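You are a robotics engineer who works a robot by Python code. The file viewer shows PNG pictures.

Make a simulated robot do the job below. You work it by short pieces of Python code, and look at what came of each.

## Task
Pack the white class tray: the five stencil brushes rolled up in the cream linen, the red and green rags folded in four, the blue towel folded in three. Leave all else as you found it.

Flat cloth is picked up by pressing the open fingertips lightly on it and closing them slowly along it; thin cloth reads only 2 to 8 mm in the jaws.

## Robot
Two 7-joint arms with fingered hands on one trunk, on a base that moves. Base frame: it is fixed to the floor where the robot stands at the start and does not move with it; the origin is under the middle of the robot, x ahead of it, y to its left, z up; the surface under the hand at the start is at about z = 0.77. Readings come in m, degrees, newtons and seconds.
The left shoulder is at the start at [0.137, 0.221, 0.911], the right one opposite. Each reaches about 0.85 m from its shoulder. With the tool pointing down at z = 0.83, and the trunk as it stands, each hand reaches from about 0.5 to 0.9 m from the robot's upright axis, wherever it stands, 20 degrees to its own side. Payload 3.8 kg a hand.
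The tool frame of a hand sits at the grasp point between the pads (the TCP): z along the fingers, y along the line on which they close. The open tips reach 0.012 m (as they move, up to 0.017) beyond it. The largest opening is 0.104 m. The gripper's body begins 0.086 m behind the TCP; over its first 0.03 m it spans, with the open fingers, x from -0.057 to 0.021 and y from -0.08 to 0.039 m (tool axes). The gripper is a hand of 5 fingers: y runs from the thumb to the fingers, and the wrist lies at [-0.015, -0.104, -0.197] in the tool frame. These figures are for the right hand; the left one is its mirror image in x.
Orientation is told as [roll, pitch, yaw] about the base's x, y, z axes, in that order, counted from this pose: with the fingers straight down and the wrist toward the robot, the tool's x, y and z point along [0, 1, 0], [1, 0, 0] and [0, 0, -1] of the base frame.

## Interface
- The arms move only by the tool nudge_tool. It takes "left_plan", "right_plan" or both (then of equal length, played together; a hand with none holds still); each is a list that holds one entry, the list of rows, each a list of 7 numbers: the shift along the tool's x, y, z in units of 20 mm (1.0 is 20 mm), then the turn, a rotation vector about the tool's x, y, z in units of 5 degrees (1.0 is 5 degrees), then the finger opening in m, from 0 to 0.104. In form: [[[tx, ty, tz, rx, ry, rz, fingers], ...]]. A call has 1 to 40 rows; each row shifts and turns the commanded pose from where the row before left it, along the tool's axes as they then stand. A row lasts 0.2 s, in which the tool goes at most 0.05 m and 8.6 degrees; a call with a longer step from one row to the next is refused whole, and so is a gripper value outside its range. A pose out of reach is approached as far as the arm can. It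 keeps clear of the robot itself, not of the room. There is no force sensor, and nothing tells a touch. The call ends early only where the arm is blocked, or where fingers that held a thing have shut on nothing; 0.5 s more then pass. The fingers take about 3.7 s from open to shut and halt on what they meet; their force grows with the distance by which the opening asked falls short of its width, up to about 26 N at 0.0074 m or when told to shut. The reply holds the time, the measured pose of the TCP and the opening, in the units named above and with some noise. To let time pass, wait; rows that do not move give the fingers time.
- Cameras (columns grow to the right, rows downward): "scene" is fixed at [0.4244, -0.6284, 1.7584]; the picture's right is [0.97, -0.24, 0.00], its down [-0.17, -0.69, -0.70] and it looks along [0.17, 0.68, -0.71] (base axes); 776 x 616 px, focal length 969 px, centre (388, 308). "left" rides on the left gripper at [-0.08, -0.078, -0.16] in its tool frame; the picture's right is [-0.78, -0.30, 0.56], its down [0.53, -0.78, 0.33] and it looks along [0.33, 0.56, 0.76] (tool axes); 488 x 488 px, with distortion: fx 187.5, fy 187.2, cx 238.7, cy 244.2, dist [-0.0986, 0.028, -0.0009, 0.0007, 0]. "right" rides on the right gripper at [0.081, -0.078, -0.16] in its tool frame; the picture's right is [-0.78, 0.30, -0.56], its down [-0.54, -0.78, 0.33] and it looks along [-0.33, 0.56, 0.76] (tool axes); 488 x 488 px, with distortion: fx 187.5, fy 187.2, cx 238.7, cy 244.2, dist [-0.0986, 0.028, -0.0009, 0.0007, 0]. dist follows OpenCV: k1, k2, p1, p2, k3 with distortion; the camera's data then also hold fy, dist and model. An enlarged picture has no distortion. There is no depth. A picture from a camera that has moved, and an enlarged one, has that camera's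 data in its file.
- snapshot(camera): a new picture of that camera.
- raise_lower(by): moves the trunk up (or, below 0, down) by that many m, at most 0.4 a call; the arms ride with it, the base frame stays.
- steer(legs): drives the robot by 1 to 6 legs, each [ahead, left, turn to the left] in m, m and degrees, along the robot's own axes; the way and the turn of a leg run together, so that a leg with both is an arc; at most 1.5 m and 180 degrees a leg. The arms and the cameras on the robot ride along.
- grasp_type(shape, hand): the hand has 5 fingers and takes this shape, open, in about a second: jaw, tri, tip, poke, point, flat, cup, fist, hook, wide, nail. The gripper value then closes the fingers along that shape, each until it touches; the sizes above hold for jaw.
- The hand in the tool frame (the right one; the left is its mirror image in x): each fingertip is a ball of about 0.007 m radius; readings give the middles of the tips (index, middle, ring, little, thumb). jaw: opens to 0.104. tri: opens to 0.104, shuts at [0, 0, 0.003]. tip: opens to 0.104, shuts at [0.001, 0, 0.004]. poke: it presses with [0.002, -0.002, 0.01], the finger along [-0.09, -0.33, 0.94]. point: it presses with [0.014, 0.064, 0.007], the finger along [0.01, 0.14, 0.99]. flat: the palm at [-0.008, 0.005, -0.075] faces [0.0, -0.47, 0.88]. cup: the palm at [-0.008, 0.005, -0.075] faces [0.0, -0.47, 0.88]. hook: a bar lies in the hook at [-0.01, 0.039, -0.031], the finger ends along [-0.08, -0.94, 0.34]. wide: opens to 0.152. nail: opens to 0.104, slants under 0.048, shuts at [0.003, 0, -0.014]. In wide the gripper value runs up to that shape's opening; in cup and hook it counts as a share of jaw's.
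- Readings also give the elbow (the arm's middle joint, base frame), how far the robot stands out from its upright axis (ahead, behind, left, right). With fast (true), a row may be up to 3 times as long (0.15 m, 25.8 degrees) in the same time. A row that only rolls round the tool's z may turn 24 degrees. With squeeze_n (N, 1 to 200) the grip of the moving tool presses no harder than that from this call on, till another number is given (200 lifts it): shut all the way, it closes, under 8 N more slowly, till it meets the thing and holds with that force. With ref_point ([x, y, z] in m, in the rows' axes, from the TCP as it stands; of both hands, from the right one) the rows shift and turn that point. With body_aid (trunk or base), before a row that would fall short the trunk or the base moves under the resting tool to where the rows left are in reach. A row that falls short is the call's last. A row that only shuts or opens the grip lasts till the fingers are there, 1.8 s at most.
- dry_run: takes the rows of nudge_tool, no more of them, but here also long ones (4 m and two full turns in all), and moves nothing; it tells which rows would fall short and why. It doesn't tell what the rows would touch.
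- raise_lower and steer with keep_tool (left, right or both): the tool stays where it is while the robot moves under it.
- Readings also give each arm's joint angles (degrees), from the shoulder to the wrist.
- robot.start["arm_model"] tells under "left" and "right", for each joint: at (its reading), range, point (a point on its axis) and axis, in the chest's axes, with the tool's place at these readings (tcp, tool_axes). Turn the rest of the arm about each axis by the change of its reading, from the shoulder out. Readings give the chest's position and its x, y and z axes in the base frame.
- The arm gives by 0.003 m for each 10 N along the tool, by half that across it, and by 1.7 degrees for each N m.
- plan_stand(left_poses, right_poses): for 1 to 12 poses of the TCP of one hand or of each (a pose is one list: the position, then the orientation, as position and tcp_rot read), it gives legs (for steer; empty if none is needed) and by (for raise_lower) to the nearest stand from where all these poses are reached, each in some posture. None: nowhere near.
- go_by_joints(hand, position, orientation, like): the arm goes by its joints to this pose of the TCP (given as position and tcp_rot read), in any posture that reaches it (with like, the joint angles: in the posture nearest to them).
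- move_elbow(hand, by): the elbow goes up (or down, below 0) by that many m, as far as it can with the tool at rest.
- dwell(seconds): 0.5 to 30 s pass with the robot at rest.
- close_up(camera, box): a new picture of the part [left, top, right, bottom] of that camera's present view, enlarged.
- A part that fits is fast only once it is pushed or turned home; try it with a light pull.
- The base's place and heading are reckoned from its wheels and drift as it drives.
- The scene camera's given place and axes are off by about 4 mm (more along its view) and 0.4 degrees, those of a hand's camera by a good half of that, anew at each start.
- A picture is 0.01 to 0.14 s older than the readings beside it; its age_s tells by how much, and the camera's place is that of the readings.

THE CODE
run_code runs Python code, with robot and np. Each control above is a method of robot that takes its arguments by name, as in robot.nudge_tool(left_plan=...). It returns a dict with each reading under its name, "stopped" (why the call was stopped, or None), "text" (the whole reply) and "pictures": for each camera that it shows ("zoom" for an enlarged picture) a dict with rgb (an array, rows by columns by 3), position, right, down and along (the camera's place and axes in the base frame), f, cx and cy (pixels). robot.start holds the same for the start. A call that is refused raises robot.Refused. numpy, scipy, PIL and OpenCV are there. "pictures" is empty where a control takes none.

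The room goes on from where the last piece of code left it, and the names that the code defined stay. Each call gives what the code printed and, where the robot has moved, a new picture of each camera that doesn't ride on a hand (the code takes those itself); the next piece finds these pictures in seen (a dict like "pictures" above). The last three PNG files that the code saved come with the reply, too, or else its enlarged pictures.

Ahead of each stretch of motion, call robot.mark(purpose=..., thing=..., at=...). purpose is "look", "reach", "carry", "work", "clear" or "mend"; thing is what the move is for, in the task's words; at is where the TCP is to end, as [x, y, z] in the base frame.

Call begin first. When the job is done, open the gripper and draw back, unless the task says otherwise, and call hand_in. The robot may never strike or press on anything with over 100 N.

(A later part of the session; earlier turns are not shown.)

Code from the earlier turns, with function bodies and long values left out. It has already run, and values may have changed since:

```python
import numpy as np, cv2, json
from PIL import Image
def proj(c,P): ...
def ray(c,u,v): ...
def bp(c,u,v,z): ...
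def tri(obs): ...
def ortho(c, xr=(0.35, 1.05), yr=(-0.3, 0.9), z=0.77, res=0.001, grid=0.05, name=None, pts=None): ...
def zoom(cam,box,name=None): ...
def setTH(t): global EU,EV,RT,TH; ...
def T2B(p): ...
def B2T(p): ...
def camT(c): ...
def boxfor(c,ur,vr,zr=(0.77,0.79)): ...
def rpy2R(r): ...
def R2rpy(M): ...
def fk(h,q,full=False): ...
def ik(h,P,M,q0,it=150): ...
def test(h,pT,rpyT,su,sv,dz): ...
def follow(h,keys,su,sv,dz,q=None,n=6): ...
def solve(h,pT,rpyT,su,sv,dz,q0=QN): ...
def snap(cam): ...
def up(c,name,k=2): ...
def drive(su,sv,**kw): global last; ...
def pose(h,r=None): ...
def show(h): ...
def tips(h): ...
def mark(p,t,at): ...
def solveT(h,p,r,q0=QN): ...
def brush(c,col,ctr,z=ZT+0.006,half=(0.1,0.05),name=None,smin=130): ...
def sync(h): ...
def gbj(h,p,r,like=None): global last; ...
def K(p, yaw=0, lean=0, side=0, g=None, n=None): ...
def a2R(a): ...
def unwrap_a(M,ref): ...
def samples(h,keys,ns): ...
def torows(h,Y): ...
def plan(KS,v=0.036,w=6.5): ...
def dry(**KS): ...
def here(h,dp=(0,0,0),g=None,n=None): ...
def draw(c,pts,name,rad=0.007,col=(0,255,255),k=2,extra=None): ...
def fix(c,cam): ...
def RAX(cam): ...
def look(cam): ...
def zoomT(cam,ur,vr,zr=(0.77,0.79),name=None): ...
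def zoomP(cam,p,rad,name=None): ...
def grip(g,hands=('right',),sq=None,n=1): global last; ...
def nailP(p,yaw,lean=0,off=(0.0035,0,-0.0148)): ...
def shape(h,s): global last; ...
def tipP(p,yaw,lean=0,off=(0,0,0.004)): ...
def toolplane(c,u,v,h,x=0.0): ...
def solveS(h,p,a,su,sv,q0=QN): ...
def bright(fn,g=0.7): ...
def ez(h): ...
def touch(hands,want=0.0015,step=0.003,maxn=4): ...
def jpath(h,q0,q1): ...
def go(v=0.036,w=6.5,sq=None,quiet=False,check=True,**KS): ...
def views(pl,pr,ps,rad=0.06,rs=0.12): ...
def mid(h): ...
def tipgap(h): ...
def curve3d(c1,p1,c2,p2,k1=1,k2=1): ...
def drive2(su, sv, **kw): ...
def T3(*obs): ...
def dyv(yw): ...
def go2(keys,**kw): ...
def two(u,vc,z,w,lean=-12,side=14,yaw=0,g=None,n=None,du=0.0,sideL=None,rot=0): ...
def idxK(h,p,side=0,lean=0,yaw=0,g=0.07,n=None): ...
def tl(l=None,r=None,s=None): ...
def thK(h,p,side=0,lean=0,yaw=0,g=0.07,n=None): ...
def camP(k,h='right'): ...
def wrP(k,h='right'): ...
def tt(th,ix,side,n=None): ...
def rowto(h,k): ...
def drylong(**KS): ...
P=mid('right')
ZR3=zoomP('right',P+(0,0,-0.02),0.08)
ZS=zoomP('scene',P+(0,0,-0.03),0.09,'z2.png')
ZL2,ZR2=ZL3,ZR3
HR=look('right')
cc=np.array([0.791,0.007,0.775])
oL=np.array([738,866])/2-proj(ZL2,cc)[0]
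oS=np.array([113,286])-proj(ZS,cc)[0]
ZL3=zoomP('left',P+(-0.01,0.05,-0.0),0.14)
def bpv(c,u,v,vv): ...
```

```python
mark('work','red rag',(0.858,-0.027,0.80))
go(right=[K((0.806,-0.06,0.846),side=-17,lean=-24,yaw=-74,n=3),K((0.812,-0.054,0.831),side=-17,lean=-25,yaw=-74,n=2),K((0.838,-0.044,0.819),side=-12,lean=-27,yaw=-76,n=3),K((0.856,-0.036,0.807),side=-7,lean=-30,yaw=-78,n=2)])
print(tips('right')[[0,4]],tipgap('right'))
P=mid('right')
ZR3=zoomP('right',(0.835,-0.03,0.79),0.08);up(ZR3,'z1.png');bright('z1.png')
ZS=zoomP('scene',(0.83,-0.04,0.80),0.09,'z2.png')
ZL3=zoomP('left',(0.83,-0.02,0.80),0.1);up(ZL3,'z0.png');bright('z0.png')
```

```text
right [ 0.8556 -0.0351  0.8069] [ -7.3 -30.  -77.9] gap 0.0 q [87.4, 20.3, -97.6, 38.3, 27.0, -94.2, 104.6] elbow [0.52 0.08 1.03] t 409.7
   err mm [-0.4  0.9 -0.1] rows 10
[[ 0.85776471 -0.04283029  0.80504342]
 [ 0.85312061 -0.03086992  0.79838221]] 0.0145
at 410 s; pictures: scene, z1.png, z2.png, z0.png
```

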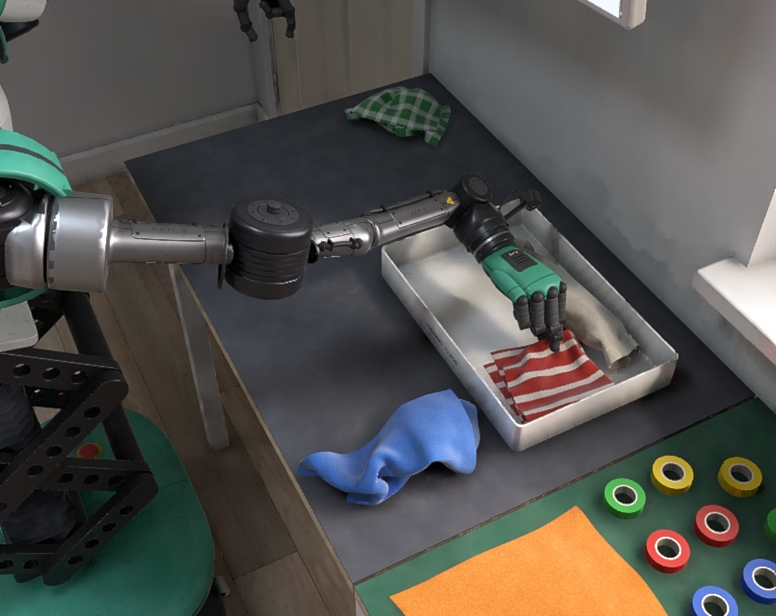

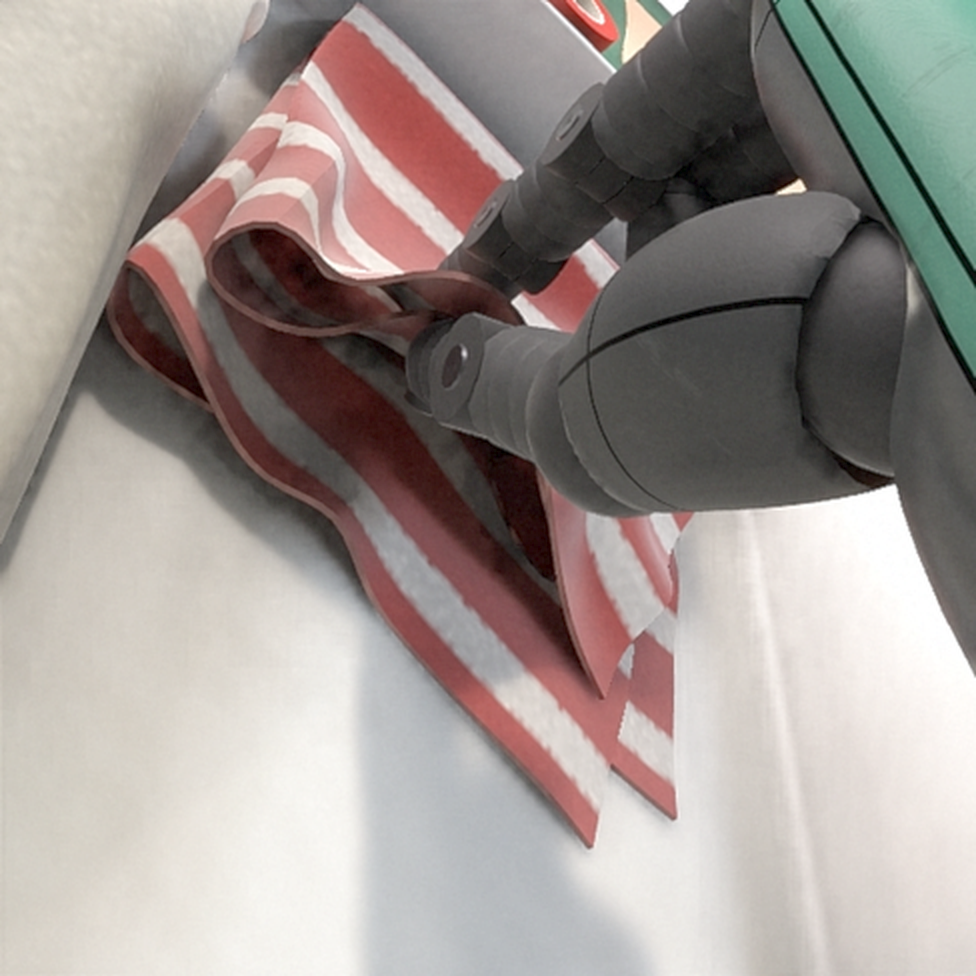

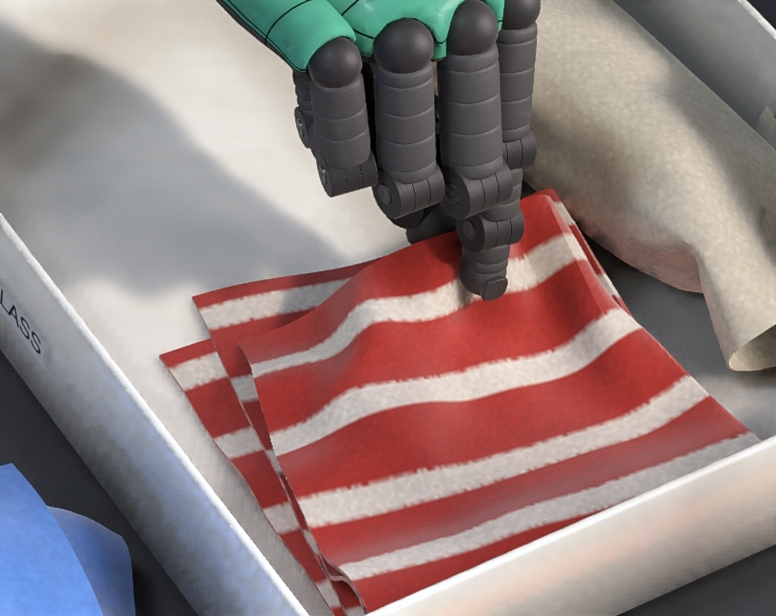

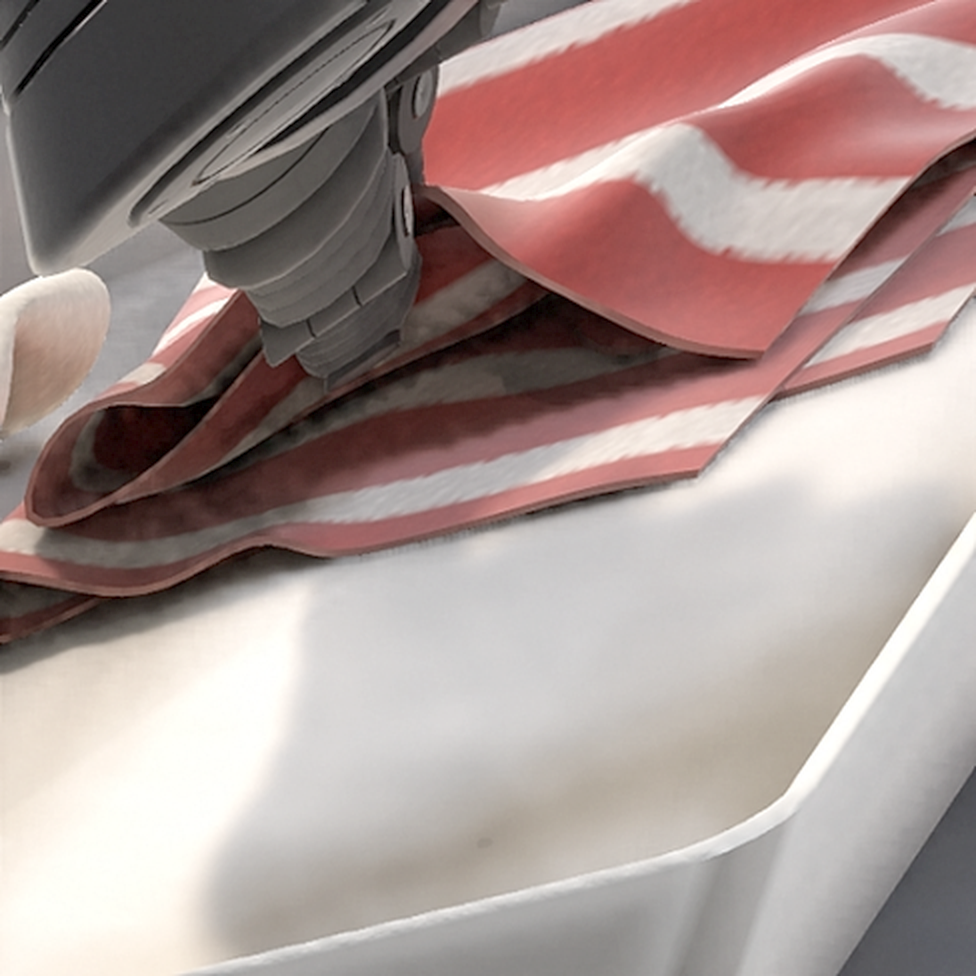

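```python
def gam(c,name,g=0.5,k=2):
    im=cv2.resize(np.ascontiguousarray(c['rgb']),None,fx=k,fy=k,interpolation=cv2.INTER_CUBIC);Image.fromarray((255*(im/255.)**g).astype(np.uint8)).save(name)
gam(zoomP('right',(0.812,-0.03,0.783),0.03),'z1.png',0.45)
gam(zoomP('left',(0.81,-0.02,0.785),0.06),'z0.png',0.45)
gam(zoomP('scene',(0.795,-0.04,0.78),0.05),'z2.png',0.7,1)
```

```text
at 410 s; pictures: z1.png, z0.png, z2.png
```

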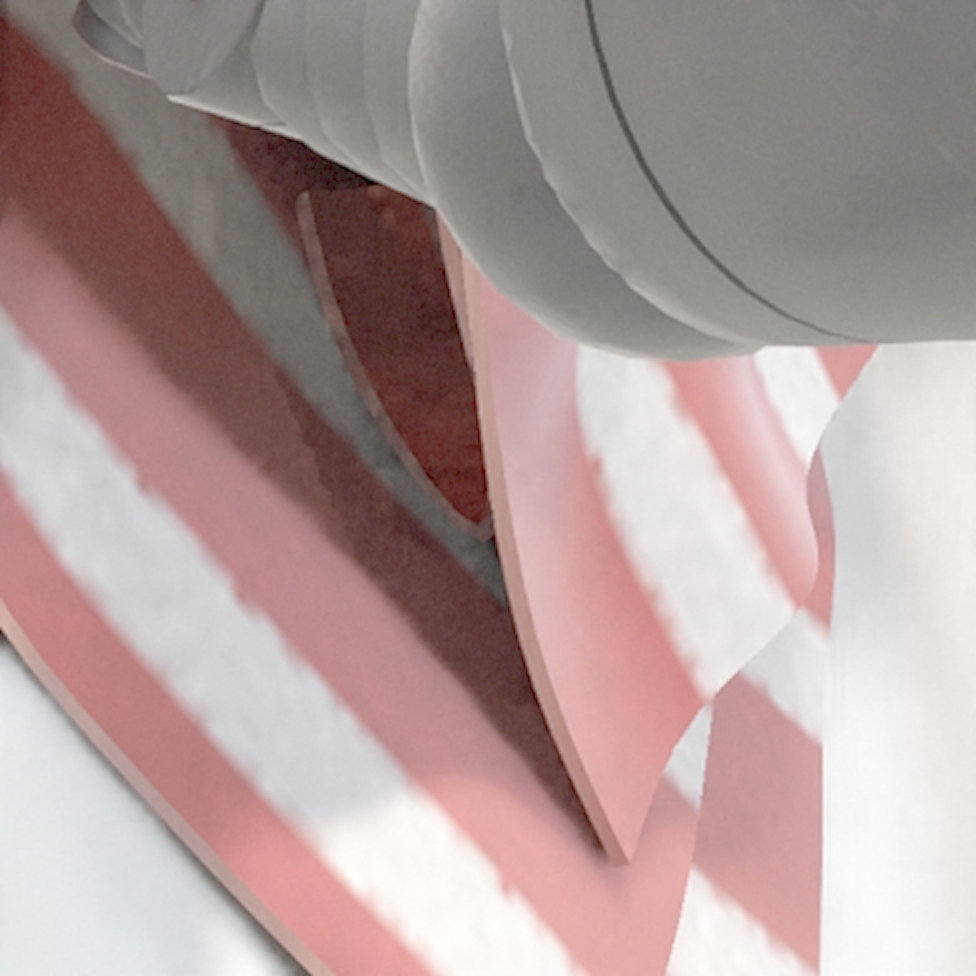

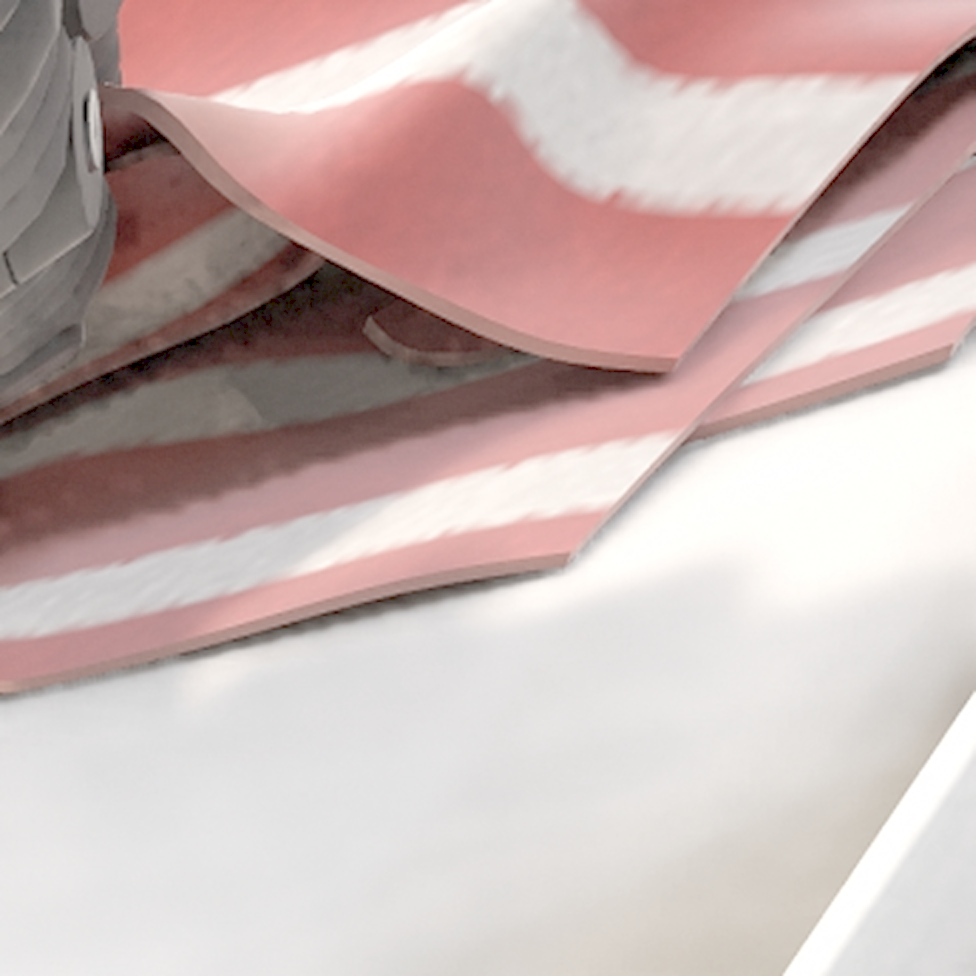

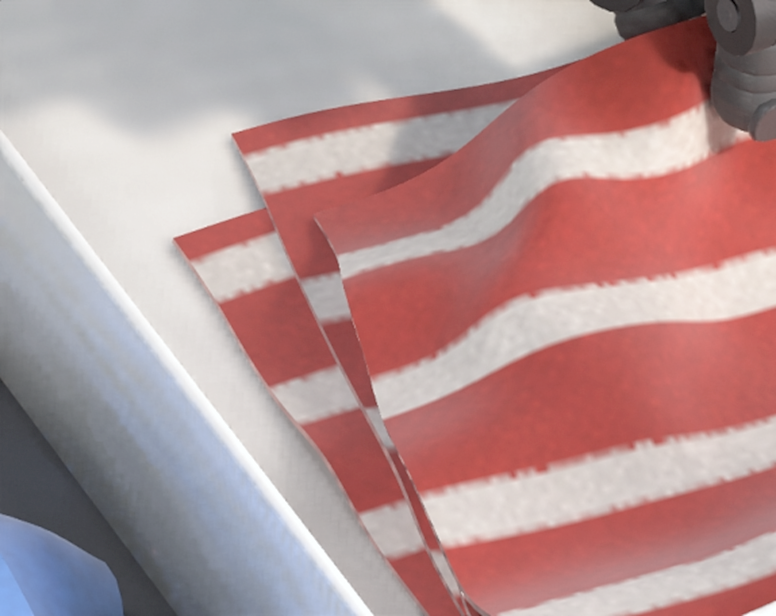

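```python
go(right=[K((0.855,-0.022,0.799),side=-8,lean=-26,yaw=-74,n=3)])
th=tips('right')[4];print(th)
th=np.array([th[0],th[1],0.7885])
go(right=[tt(th+(0,0,0.002),th+(0.010,-0.026,0.012),-12,n=4),tt(th+(-0.002,-0.002,0.001),(0.872,-0.05,0.795),-20,n=3),tt(th+(-0.004,-0.004,0),(0.873,-0.054,0.7835),-24,n=3)],sq=12)
print(tips('right')[[0,4]],ez('right'))
ZR3=zoomP('right',(0.835,-0.025,0.785),0.07);gam(ZR3,'z1.png',0.6)
ZS=zoomP('scene',(0.83,-0.04,0.80),0.09,'z2.png')
ZL3=zoomP('left',(0.83,-0.02,0.80),0.1);gam(ZL3,'z0.png',0.6)
```

```text
right [ 0.854  -0.0215  0.7986] [ -8.1 -26.1 -73.7] gap 0.0 q [88.7, 23.7, -99.2, 45.5, 30.9, -93.2, 104.2] elbow [0.52 0.06 1.03] t 410.9
   err mm [-1.   0.5 -0.4] rows 3
[ 0.85099316 -0.01689175  0.79043923]
right hand would fall short: row 10 (row 10: the arm is stretched; short by 0.002 m and 3.0 degrees; the last pose is in reach with the trunk moved by -0.1 m; with body_aid the robot looks for a place from which the rows are in reach)
right fingertips at the last pose, as now bent (base frame): [[0.849, 0.159, 0.783], [0.86, 0.173, 0.845], [0.852, 0.164, 0.859], [0.846, 0.157, 0.869], [0.838, 0.167, 0.786]]
Traceback (most recent call last):
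  File "code171", line 5, in <module>
    go(right=[tt(th+(0,0,0.002),th+(0.010,-0.026,0.012),-12,n=4),tt(th+(-0.002,-0.002,0.001),(0.872,-0.05,0.795),-20,n=3),tt(th+(-0.004,-0.004,0),(0.873,-0.054,0.7835),-24,n=3)],sq=12)
    ~~^^^^^^^^^^^^^^^^^^^^^^^^^^^^^^^^^^^^^^^^^^^^^^^^^^^^^^^^^^^^^^^^^^^^^^^^^^^^^^^^^^^^^^^^^^^^^^^^^^^^^^^^^^^^^^^^^^^^^^^^^^^^^^^^^^^^^^^^^^^^^^^^^^^^^^^^^^^^^^^^^^^^^^^^^^^^^^^^^^
  File "code49", line 9, in go
    if 'every row is in reach' not in t: print(t[:700]);raise RuntimeError('not in reach, nothing moved')
                                                        ^^^^^^^^^^^^^^^^^^^^^^^^^^^^^^^^^^^^^^^^^^^^^^^^^
RuntimeError: not in reach, nothing moved
at 411 s; pictures: scene
```

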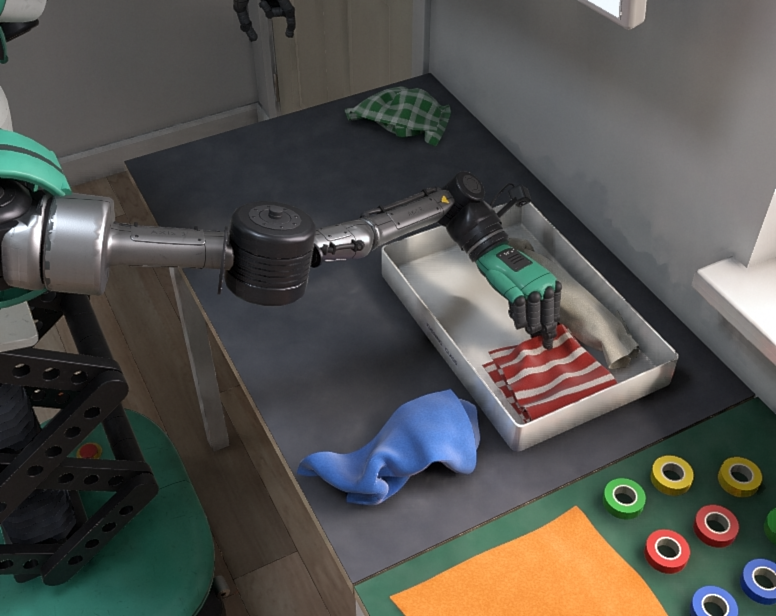

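```python
ZR3=zoomP('right',(0.835,-0.025,0.785),0.08);gam(ZR3,'z1.png',0.6)
ZS=zoomP('scene',(0.83,-0.04,0.80),0.09,'z2.png')
ZL3=zoomP('left',(0.83,-0.02,0.80),0.1);gam(ZL3,'z0.png',0.6)
for t_,i_,s in [((0.843,-0.02,0.7885),(0.871,-0.046,0.7835),-15),((0.843,-0.02,0.7885),(0.871,-0.046,0.7835),-22),((0.78,0.01,0.7885),(0.871,-0.046,0.7835),-25)]:
    k=tt(t_,i_,s);print(k['a'].round(),k['g'],solveT('right',k['p'],k['a']))
```

```text
[-15.   7. -43.] 0.023535697735995405 (array([ 85.,  32., -73.,  43.,  42., -78.,  51.]), 0, 37, array([0.5 , 0.02, 1.03]))
[-22.   7. -43.] 0.023535697735995405 (array([ 86.,  25., -73.,  32.,  38., -79.,  46.]), 0, 30, array([0.51, 0.06, 1.03]))
[-25.   3. -32.] 0.0919672847182726 (array([ 82.,  41., -79.,  66.,  36., -82.,  52.]), 0, 33, array([ 0.47, -0.01,  1.03]))
at 411 s; pictures: z1.png, z2.png, z0.png
```

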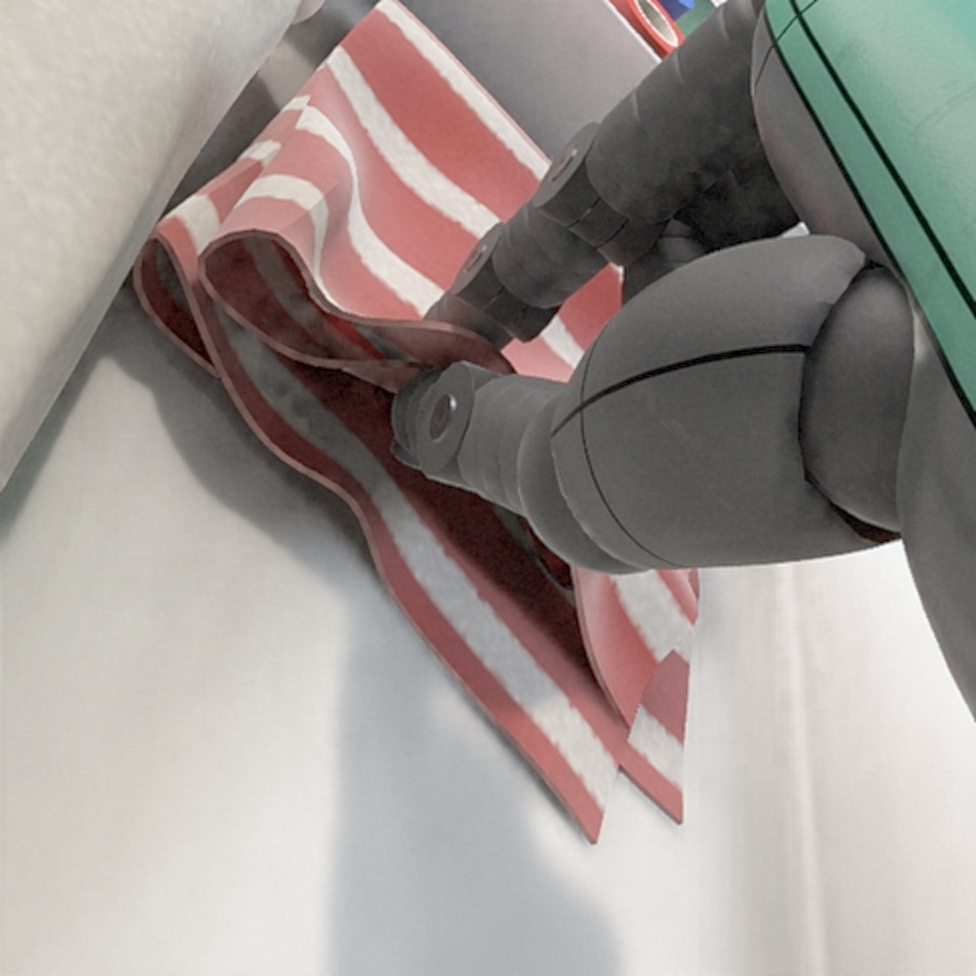

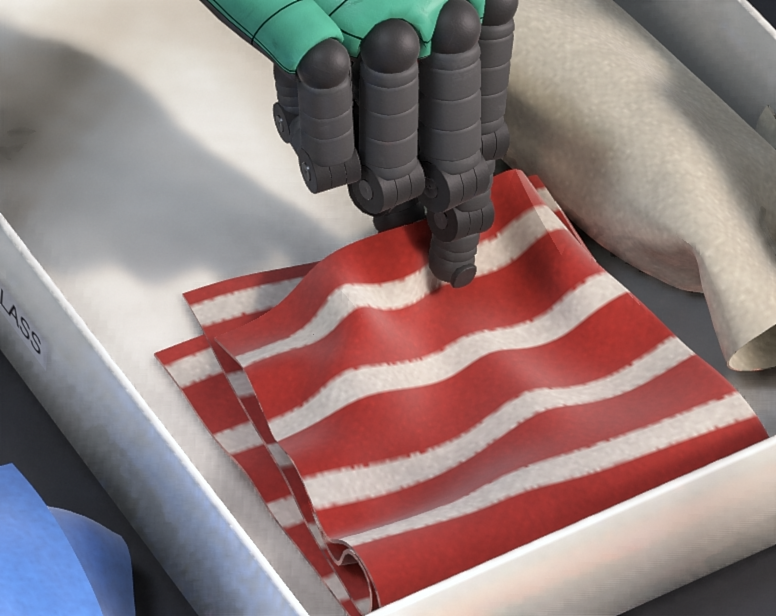

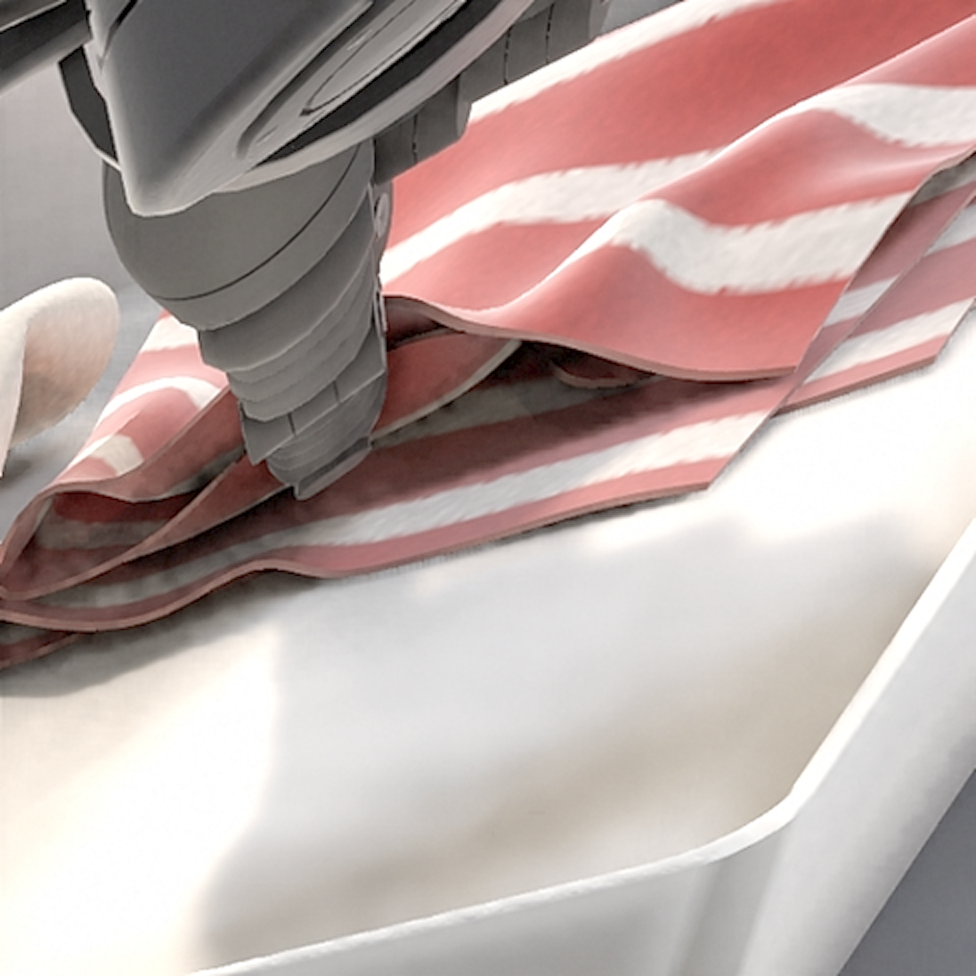

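```python
go(right=[tt((0.851,-0.02,0.7895),(0.862,-0.045,0.801),-10,n=4),tt((0.848,-0.028,0.7885),(0.872,-0.055,0.797),-15,n=3),tt((0.843,-0.031,0.788),(0.873,-0.056,0.7835),-18,n=3)],sq=12)
print(tips('right')[[0,4]],ez('right'))
ZR3=zoomP('right',(0.83,-0.025,0.785),0.06);gam(ZR3,'z1.png',0.6)
ZS=zoomP('scene',(0.83,-0.04,0.80),0.09,'z2.png')
ZL3=zoomP('left',(0.83,-0.02,0.80),0.1);gam(ZL3,'z0.png',0.6)
```

```text
right [ 0.8584 -0.0419  0.7894] [-17.8   6.5 -39.6] gap 0.0252 q [91.2, 33.1, -90.5, 42.8, 53.6, -72.9, 51.0] elbow [0.5  0.02 1.05] t 413.6
   err mm [-0.6  1.   0.3] rows 12
[[ 0.87170516 -0.054593    0.78402149]
 [ 0.84213696 -0.02943511  0.78870465]] 0.0003431848732454723
at 414 s; pictures: scene, z1.png, z2.png, z0.png
```

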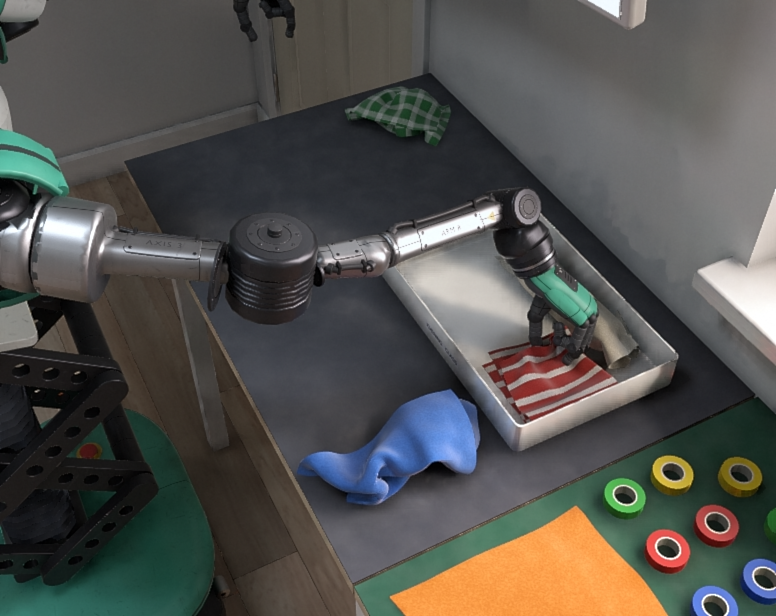

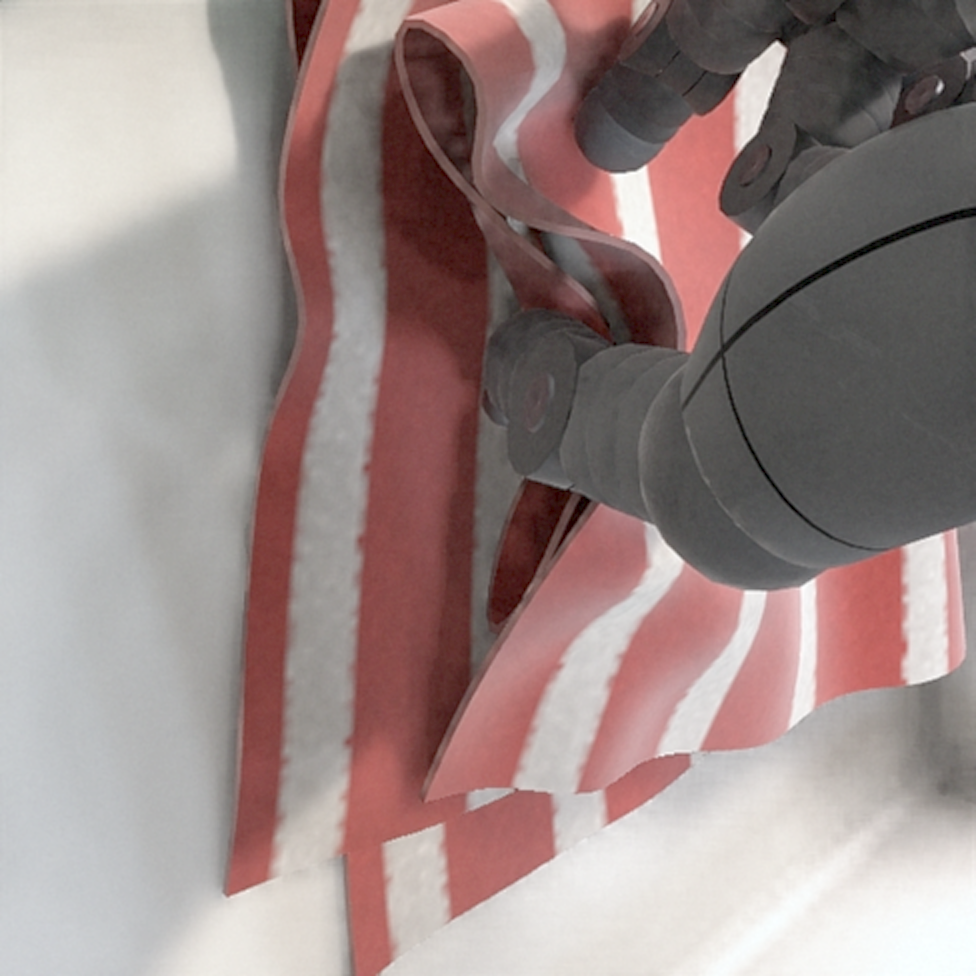

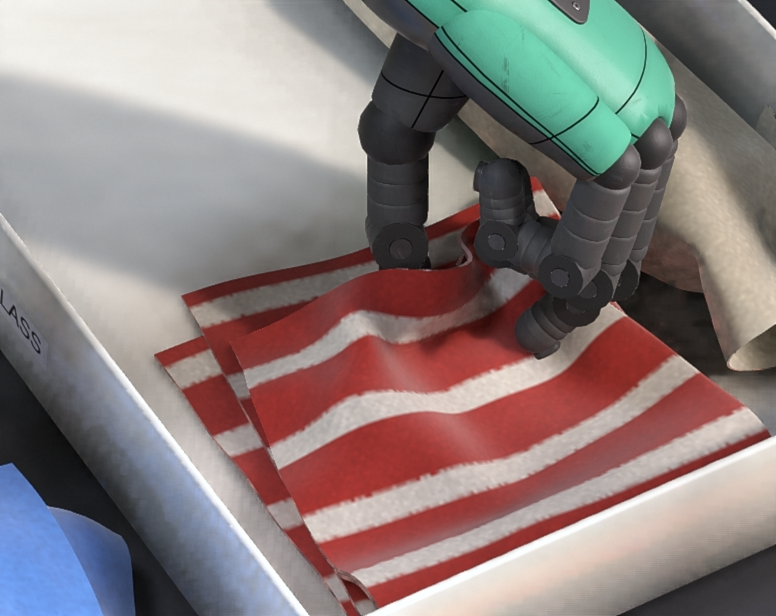

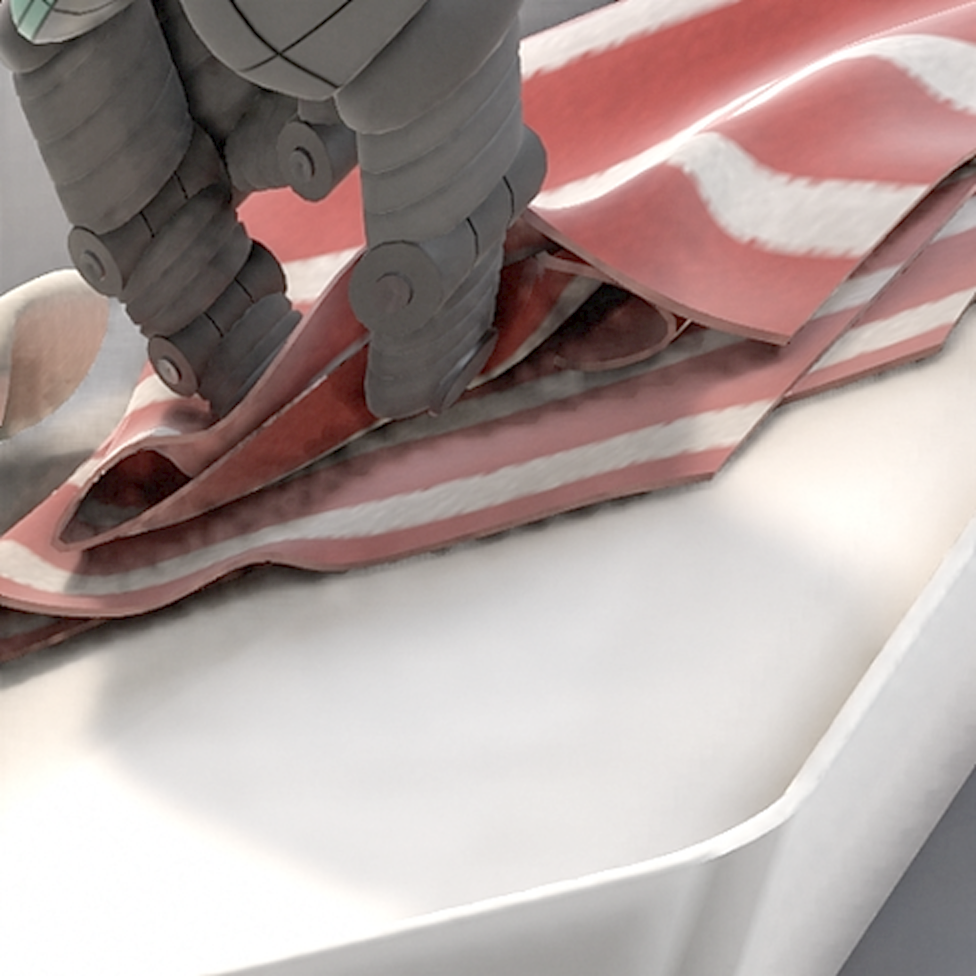

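```python
ix=(0.873,-0.056,0.7805)
go(right=[tt((0.841,-0.034,0.787),ix,-19,n=2),tt((0.823,-0.04,0.7865),ix,-28,n=5),tt((0.803,-0.034,0.7865),ix,-32,n=5)])
print(tips('right')[[0,4]],ez('right'))
ZR3=zoomP('right',(0.81,-0.025,0.785),0.06);gam(ZR3,'z1.png',0.6)
ZS=zoomP('scene',(0.83,-0.04,0.80),0.09,'z2.png')
ZL3=zoomP('left',(0.81,-0.02,0.80),0.1);gam(ZL3,'z0.png',0.6)
```

```text
right [ 0.8391 -0.0426  0.7878] [-32.    4.5 -17.4] gap 0.0605 q [92.8, 42.7, -98.2, 64.9, 44.4, -70.3, 42.3] elbow [ 0.48 -0.02  1.06] t 416.5
   err mm [0.4 0.7 1.3] rows 12
[[ 0.87589118 -0.05652172  0.78155431]
 [ 0.80500248 -0.03360817  0.78707712]] 0.0013417054720109567
at 417 s; pictures: scene, z1.png, z2.png, z0.png
```

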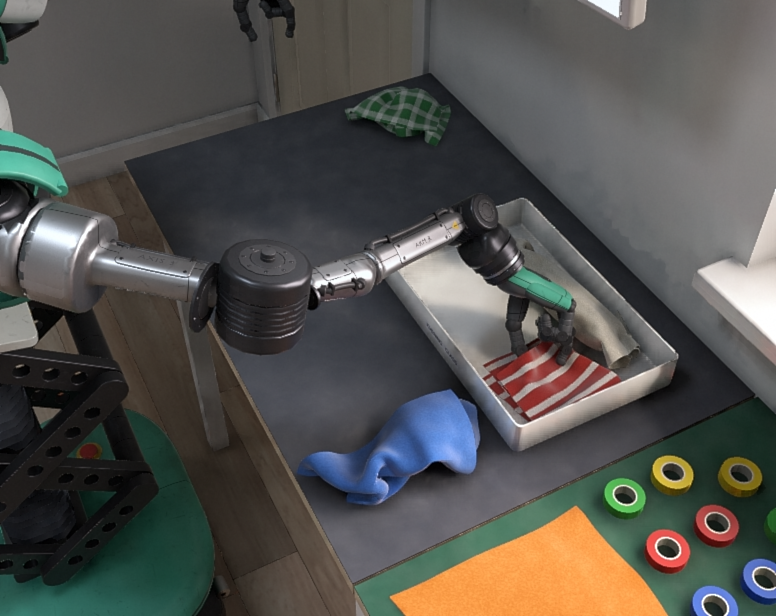

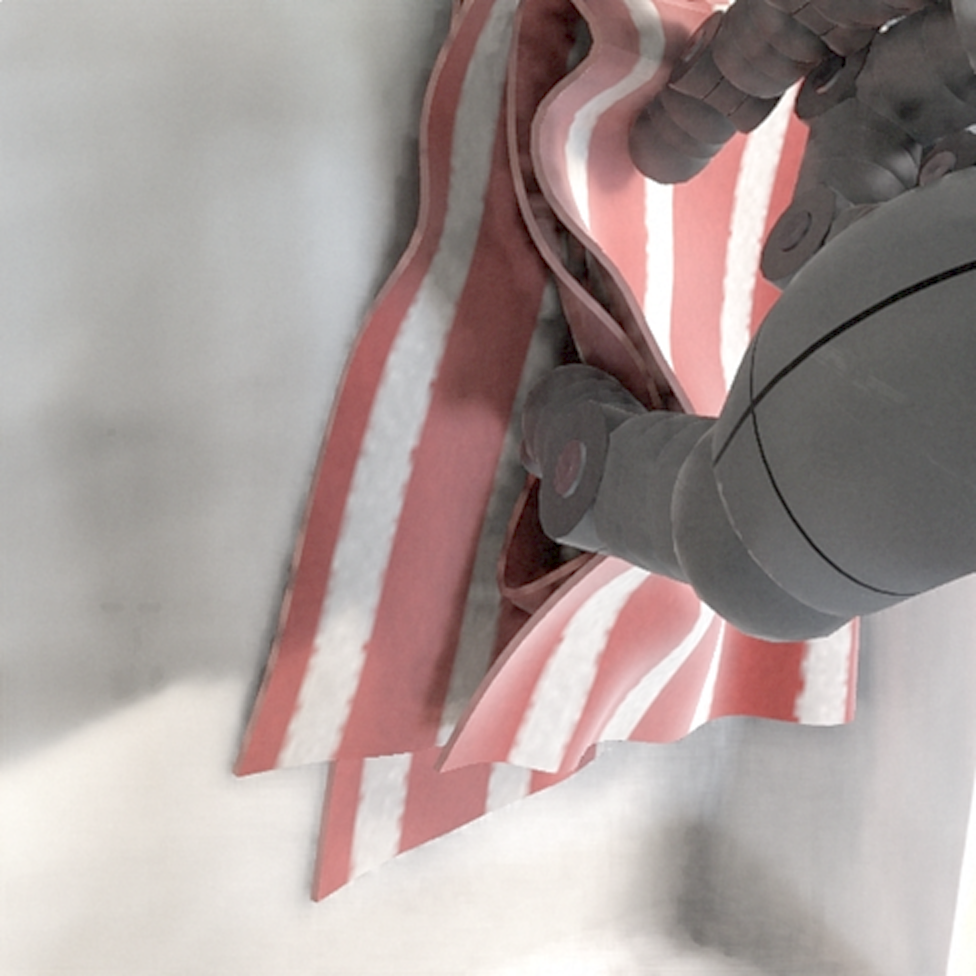

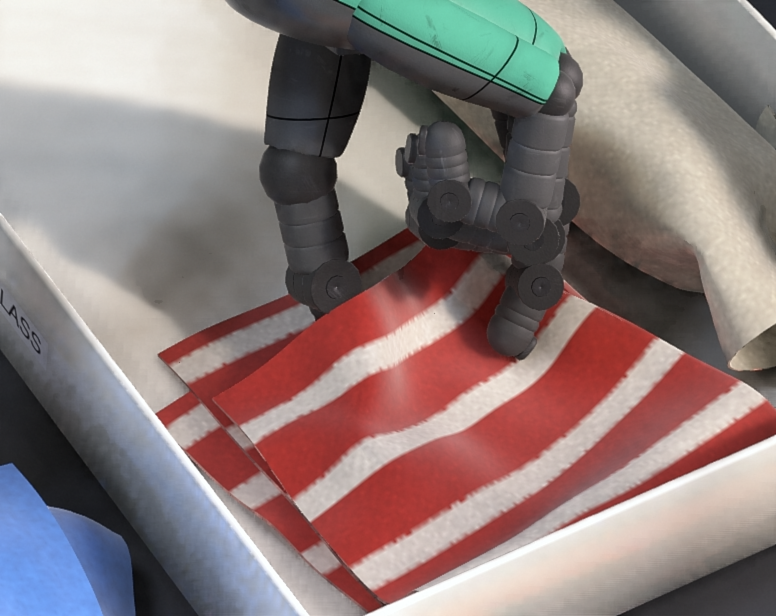

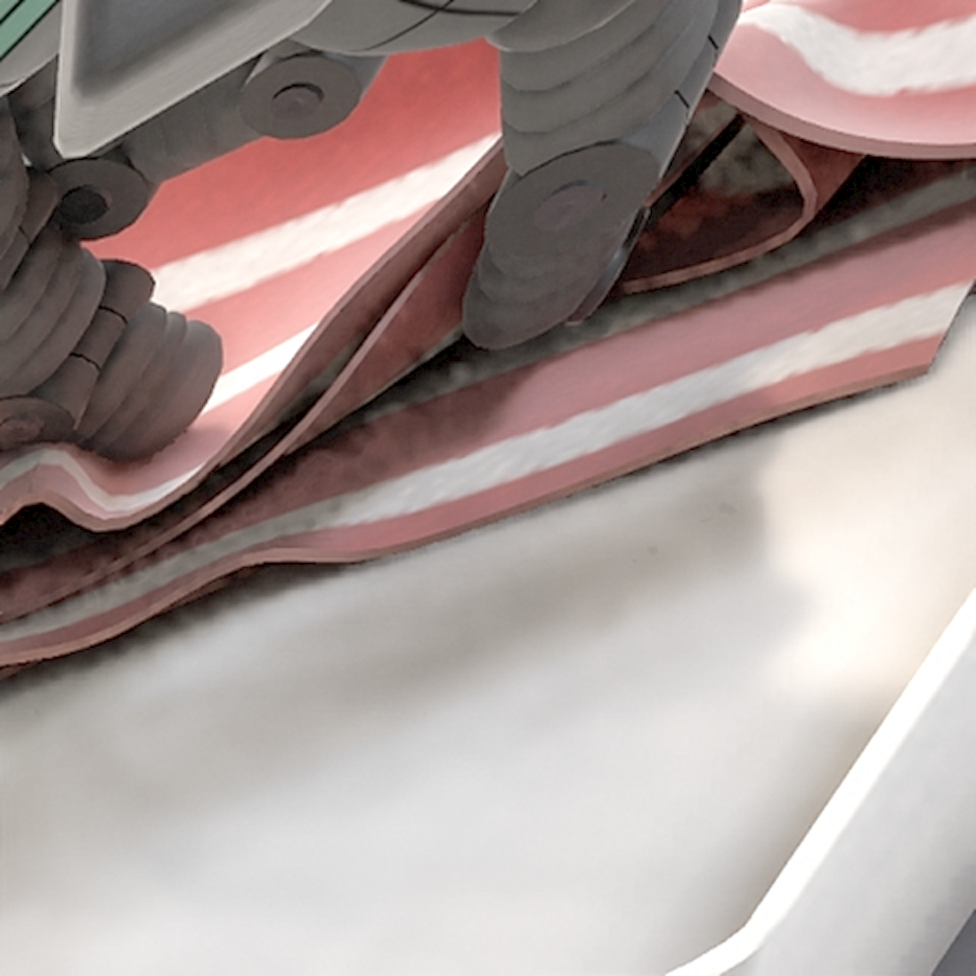

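```python
ix=(0.874,-0.056,0.7805)
go(right=[tt((0.785,-0.03,0.7865),ix,-32,n=5),tt((0.768,-0.022,0.787),ix,-32,n=5)])
print(tips('right')[[0,4]],ez('right'))
ZR3=zoomP('right',(0.785,-0.025,0.785),0.06);gam(ZR3,'z1.png',0.6)
ZS=zoomP('scene',(0.82,-0.04,0.80),0.09,'z2.png')
ZL3=zoomP('left',(0.785,-0.02,0.80),0.1);gam(ZL3,'z0.png',0.6)
```

```text
right [ 0.8212 -0.0367  0.7857] [-32.1   3.2 -17.6] gap 0.0887 q [92.5, 46.4, -98.5, 72.8, 41.5, -72.7, 46.8] elbow [ 0.46 -0.04  1.06] t 419.7
   err mm [-0.5  0.6 -1. ] rows 10
[[ 0.87721148 -0.05426719  0.78019993]
 [ 0.76735127 -0.02057864  0.78690182]] -0.0010131213163716568
at 421 s; pictures: scene, z1.png, z2.png, z0.png
```

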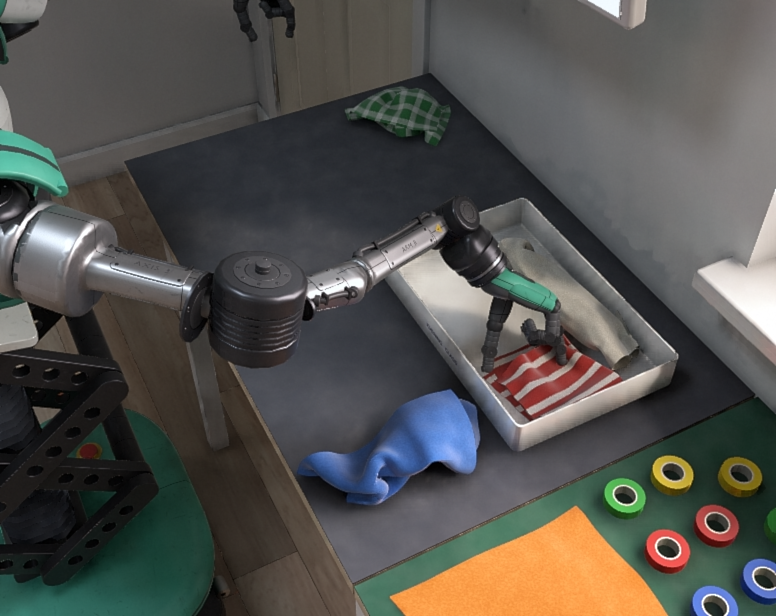

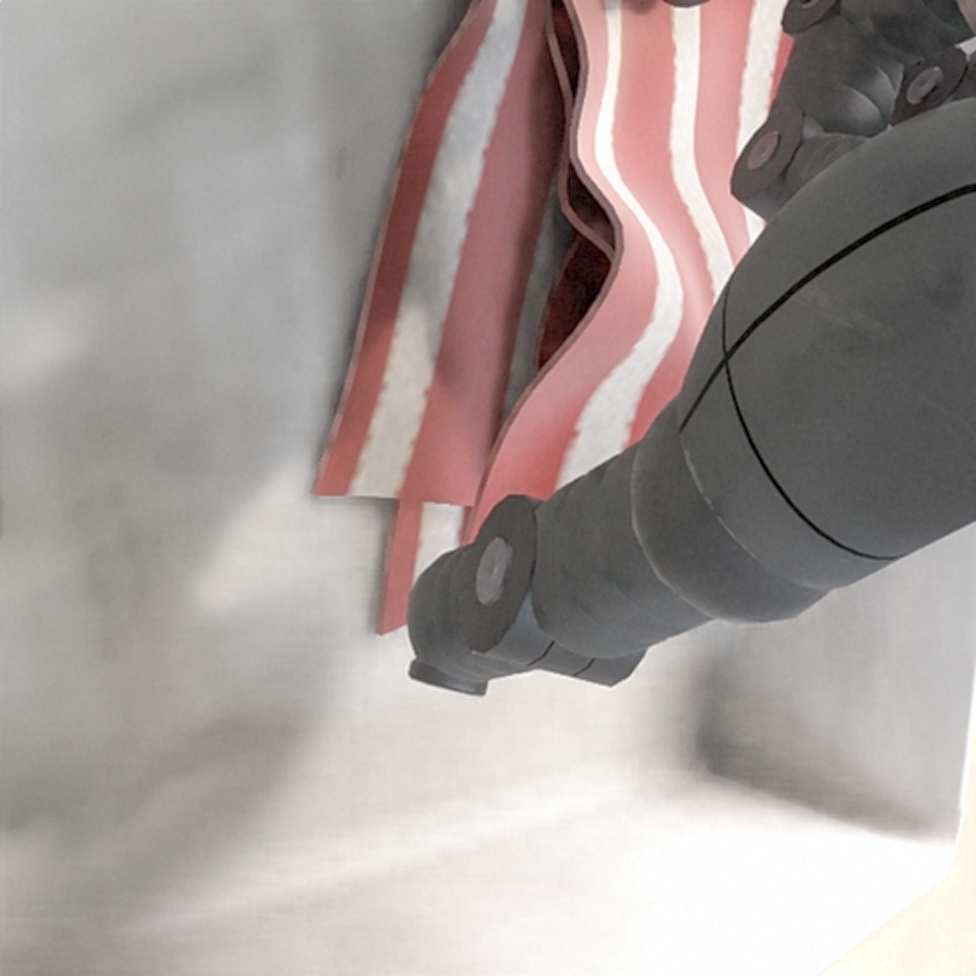

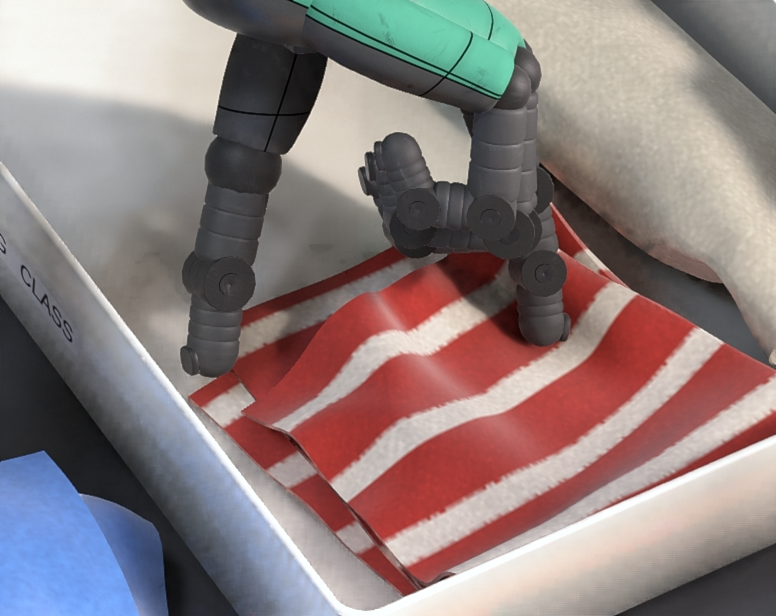

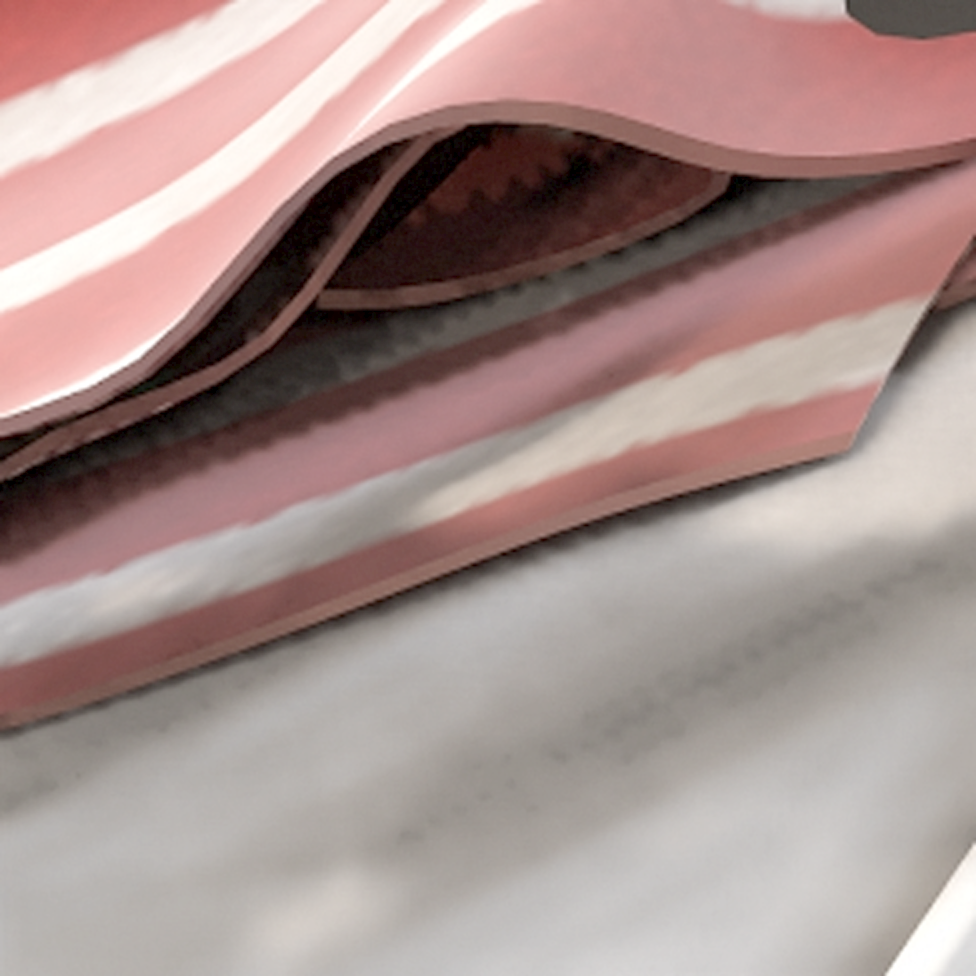

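```python
mark('clear','red rag',(0.80,0.30,0.92))
go(right=[here('right',(0,0.004,0.025),n=2),K((0.82,0.02,0.88),side=-15,lean=-2,yaw=-8,g=0.06),K((0.83,0.22,0.92),side=0,lean=-8,yaw=15,g=0.048),K((0.86,0.37,0.90),side=0,lean=-12,yaw=30,g=0.045)])
HL=look('left');HR=look('right');HS=look('scene')
GP=(0.945,0.555,0.785)
ZR3=zoomP('right',GP,0.12);gam(ZR3,'z1.png',0.7)
ZS=zoomP('scene',GP,0.10,'z2.png')
ZL3=zoomP('left',GP,0.12);gam(ZL3,'z0.png',0.7)
```

```text
right [0.8585 0.3708 0.8992] [  0.1 -11.9  29.9] gap 0.0456 q [96.8, 27.7, -87.6, 80.1, 62.2, -45.2, 32.3] elbow [0.52 0.05 1.08] t 425.2
   err mm [-1.5  0.8 -0.8] rows 17
at 425 s; pictures: scene, z1.png, z2.png, z0.png
```

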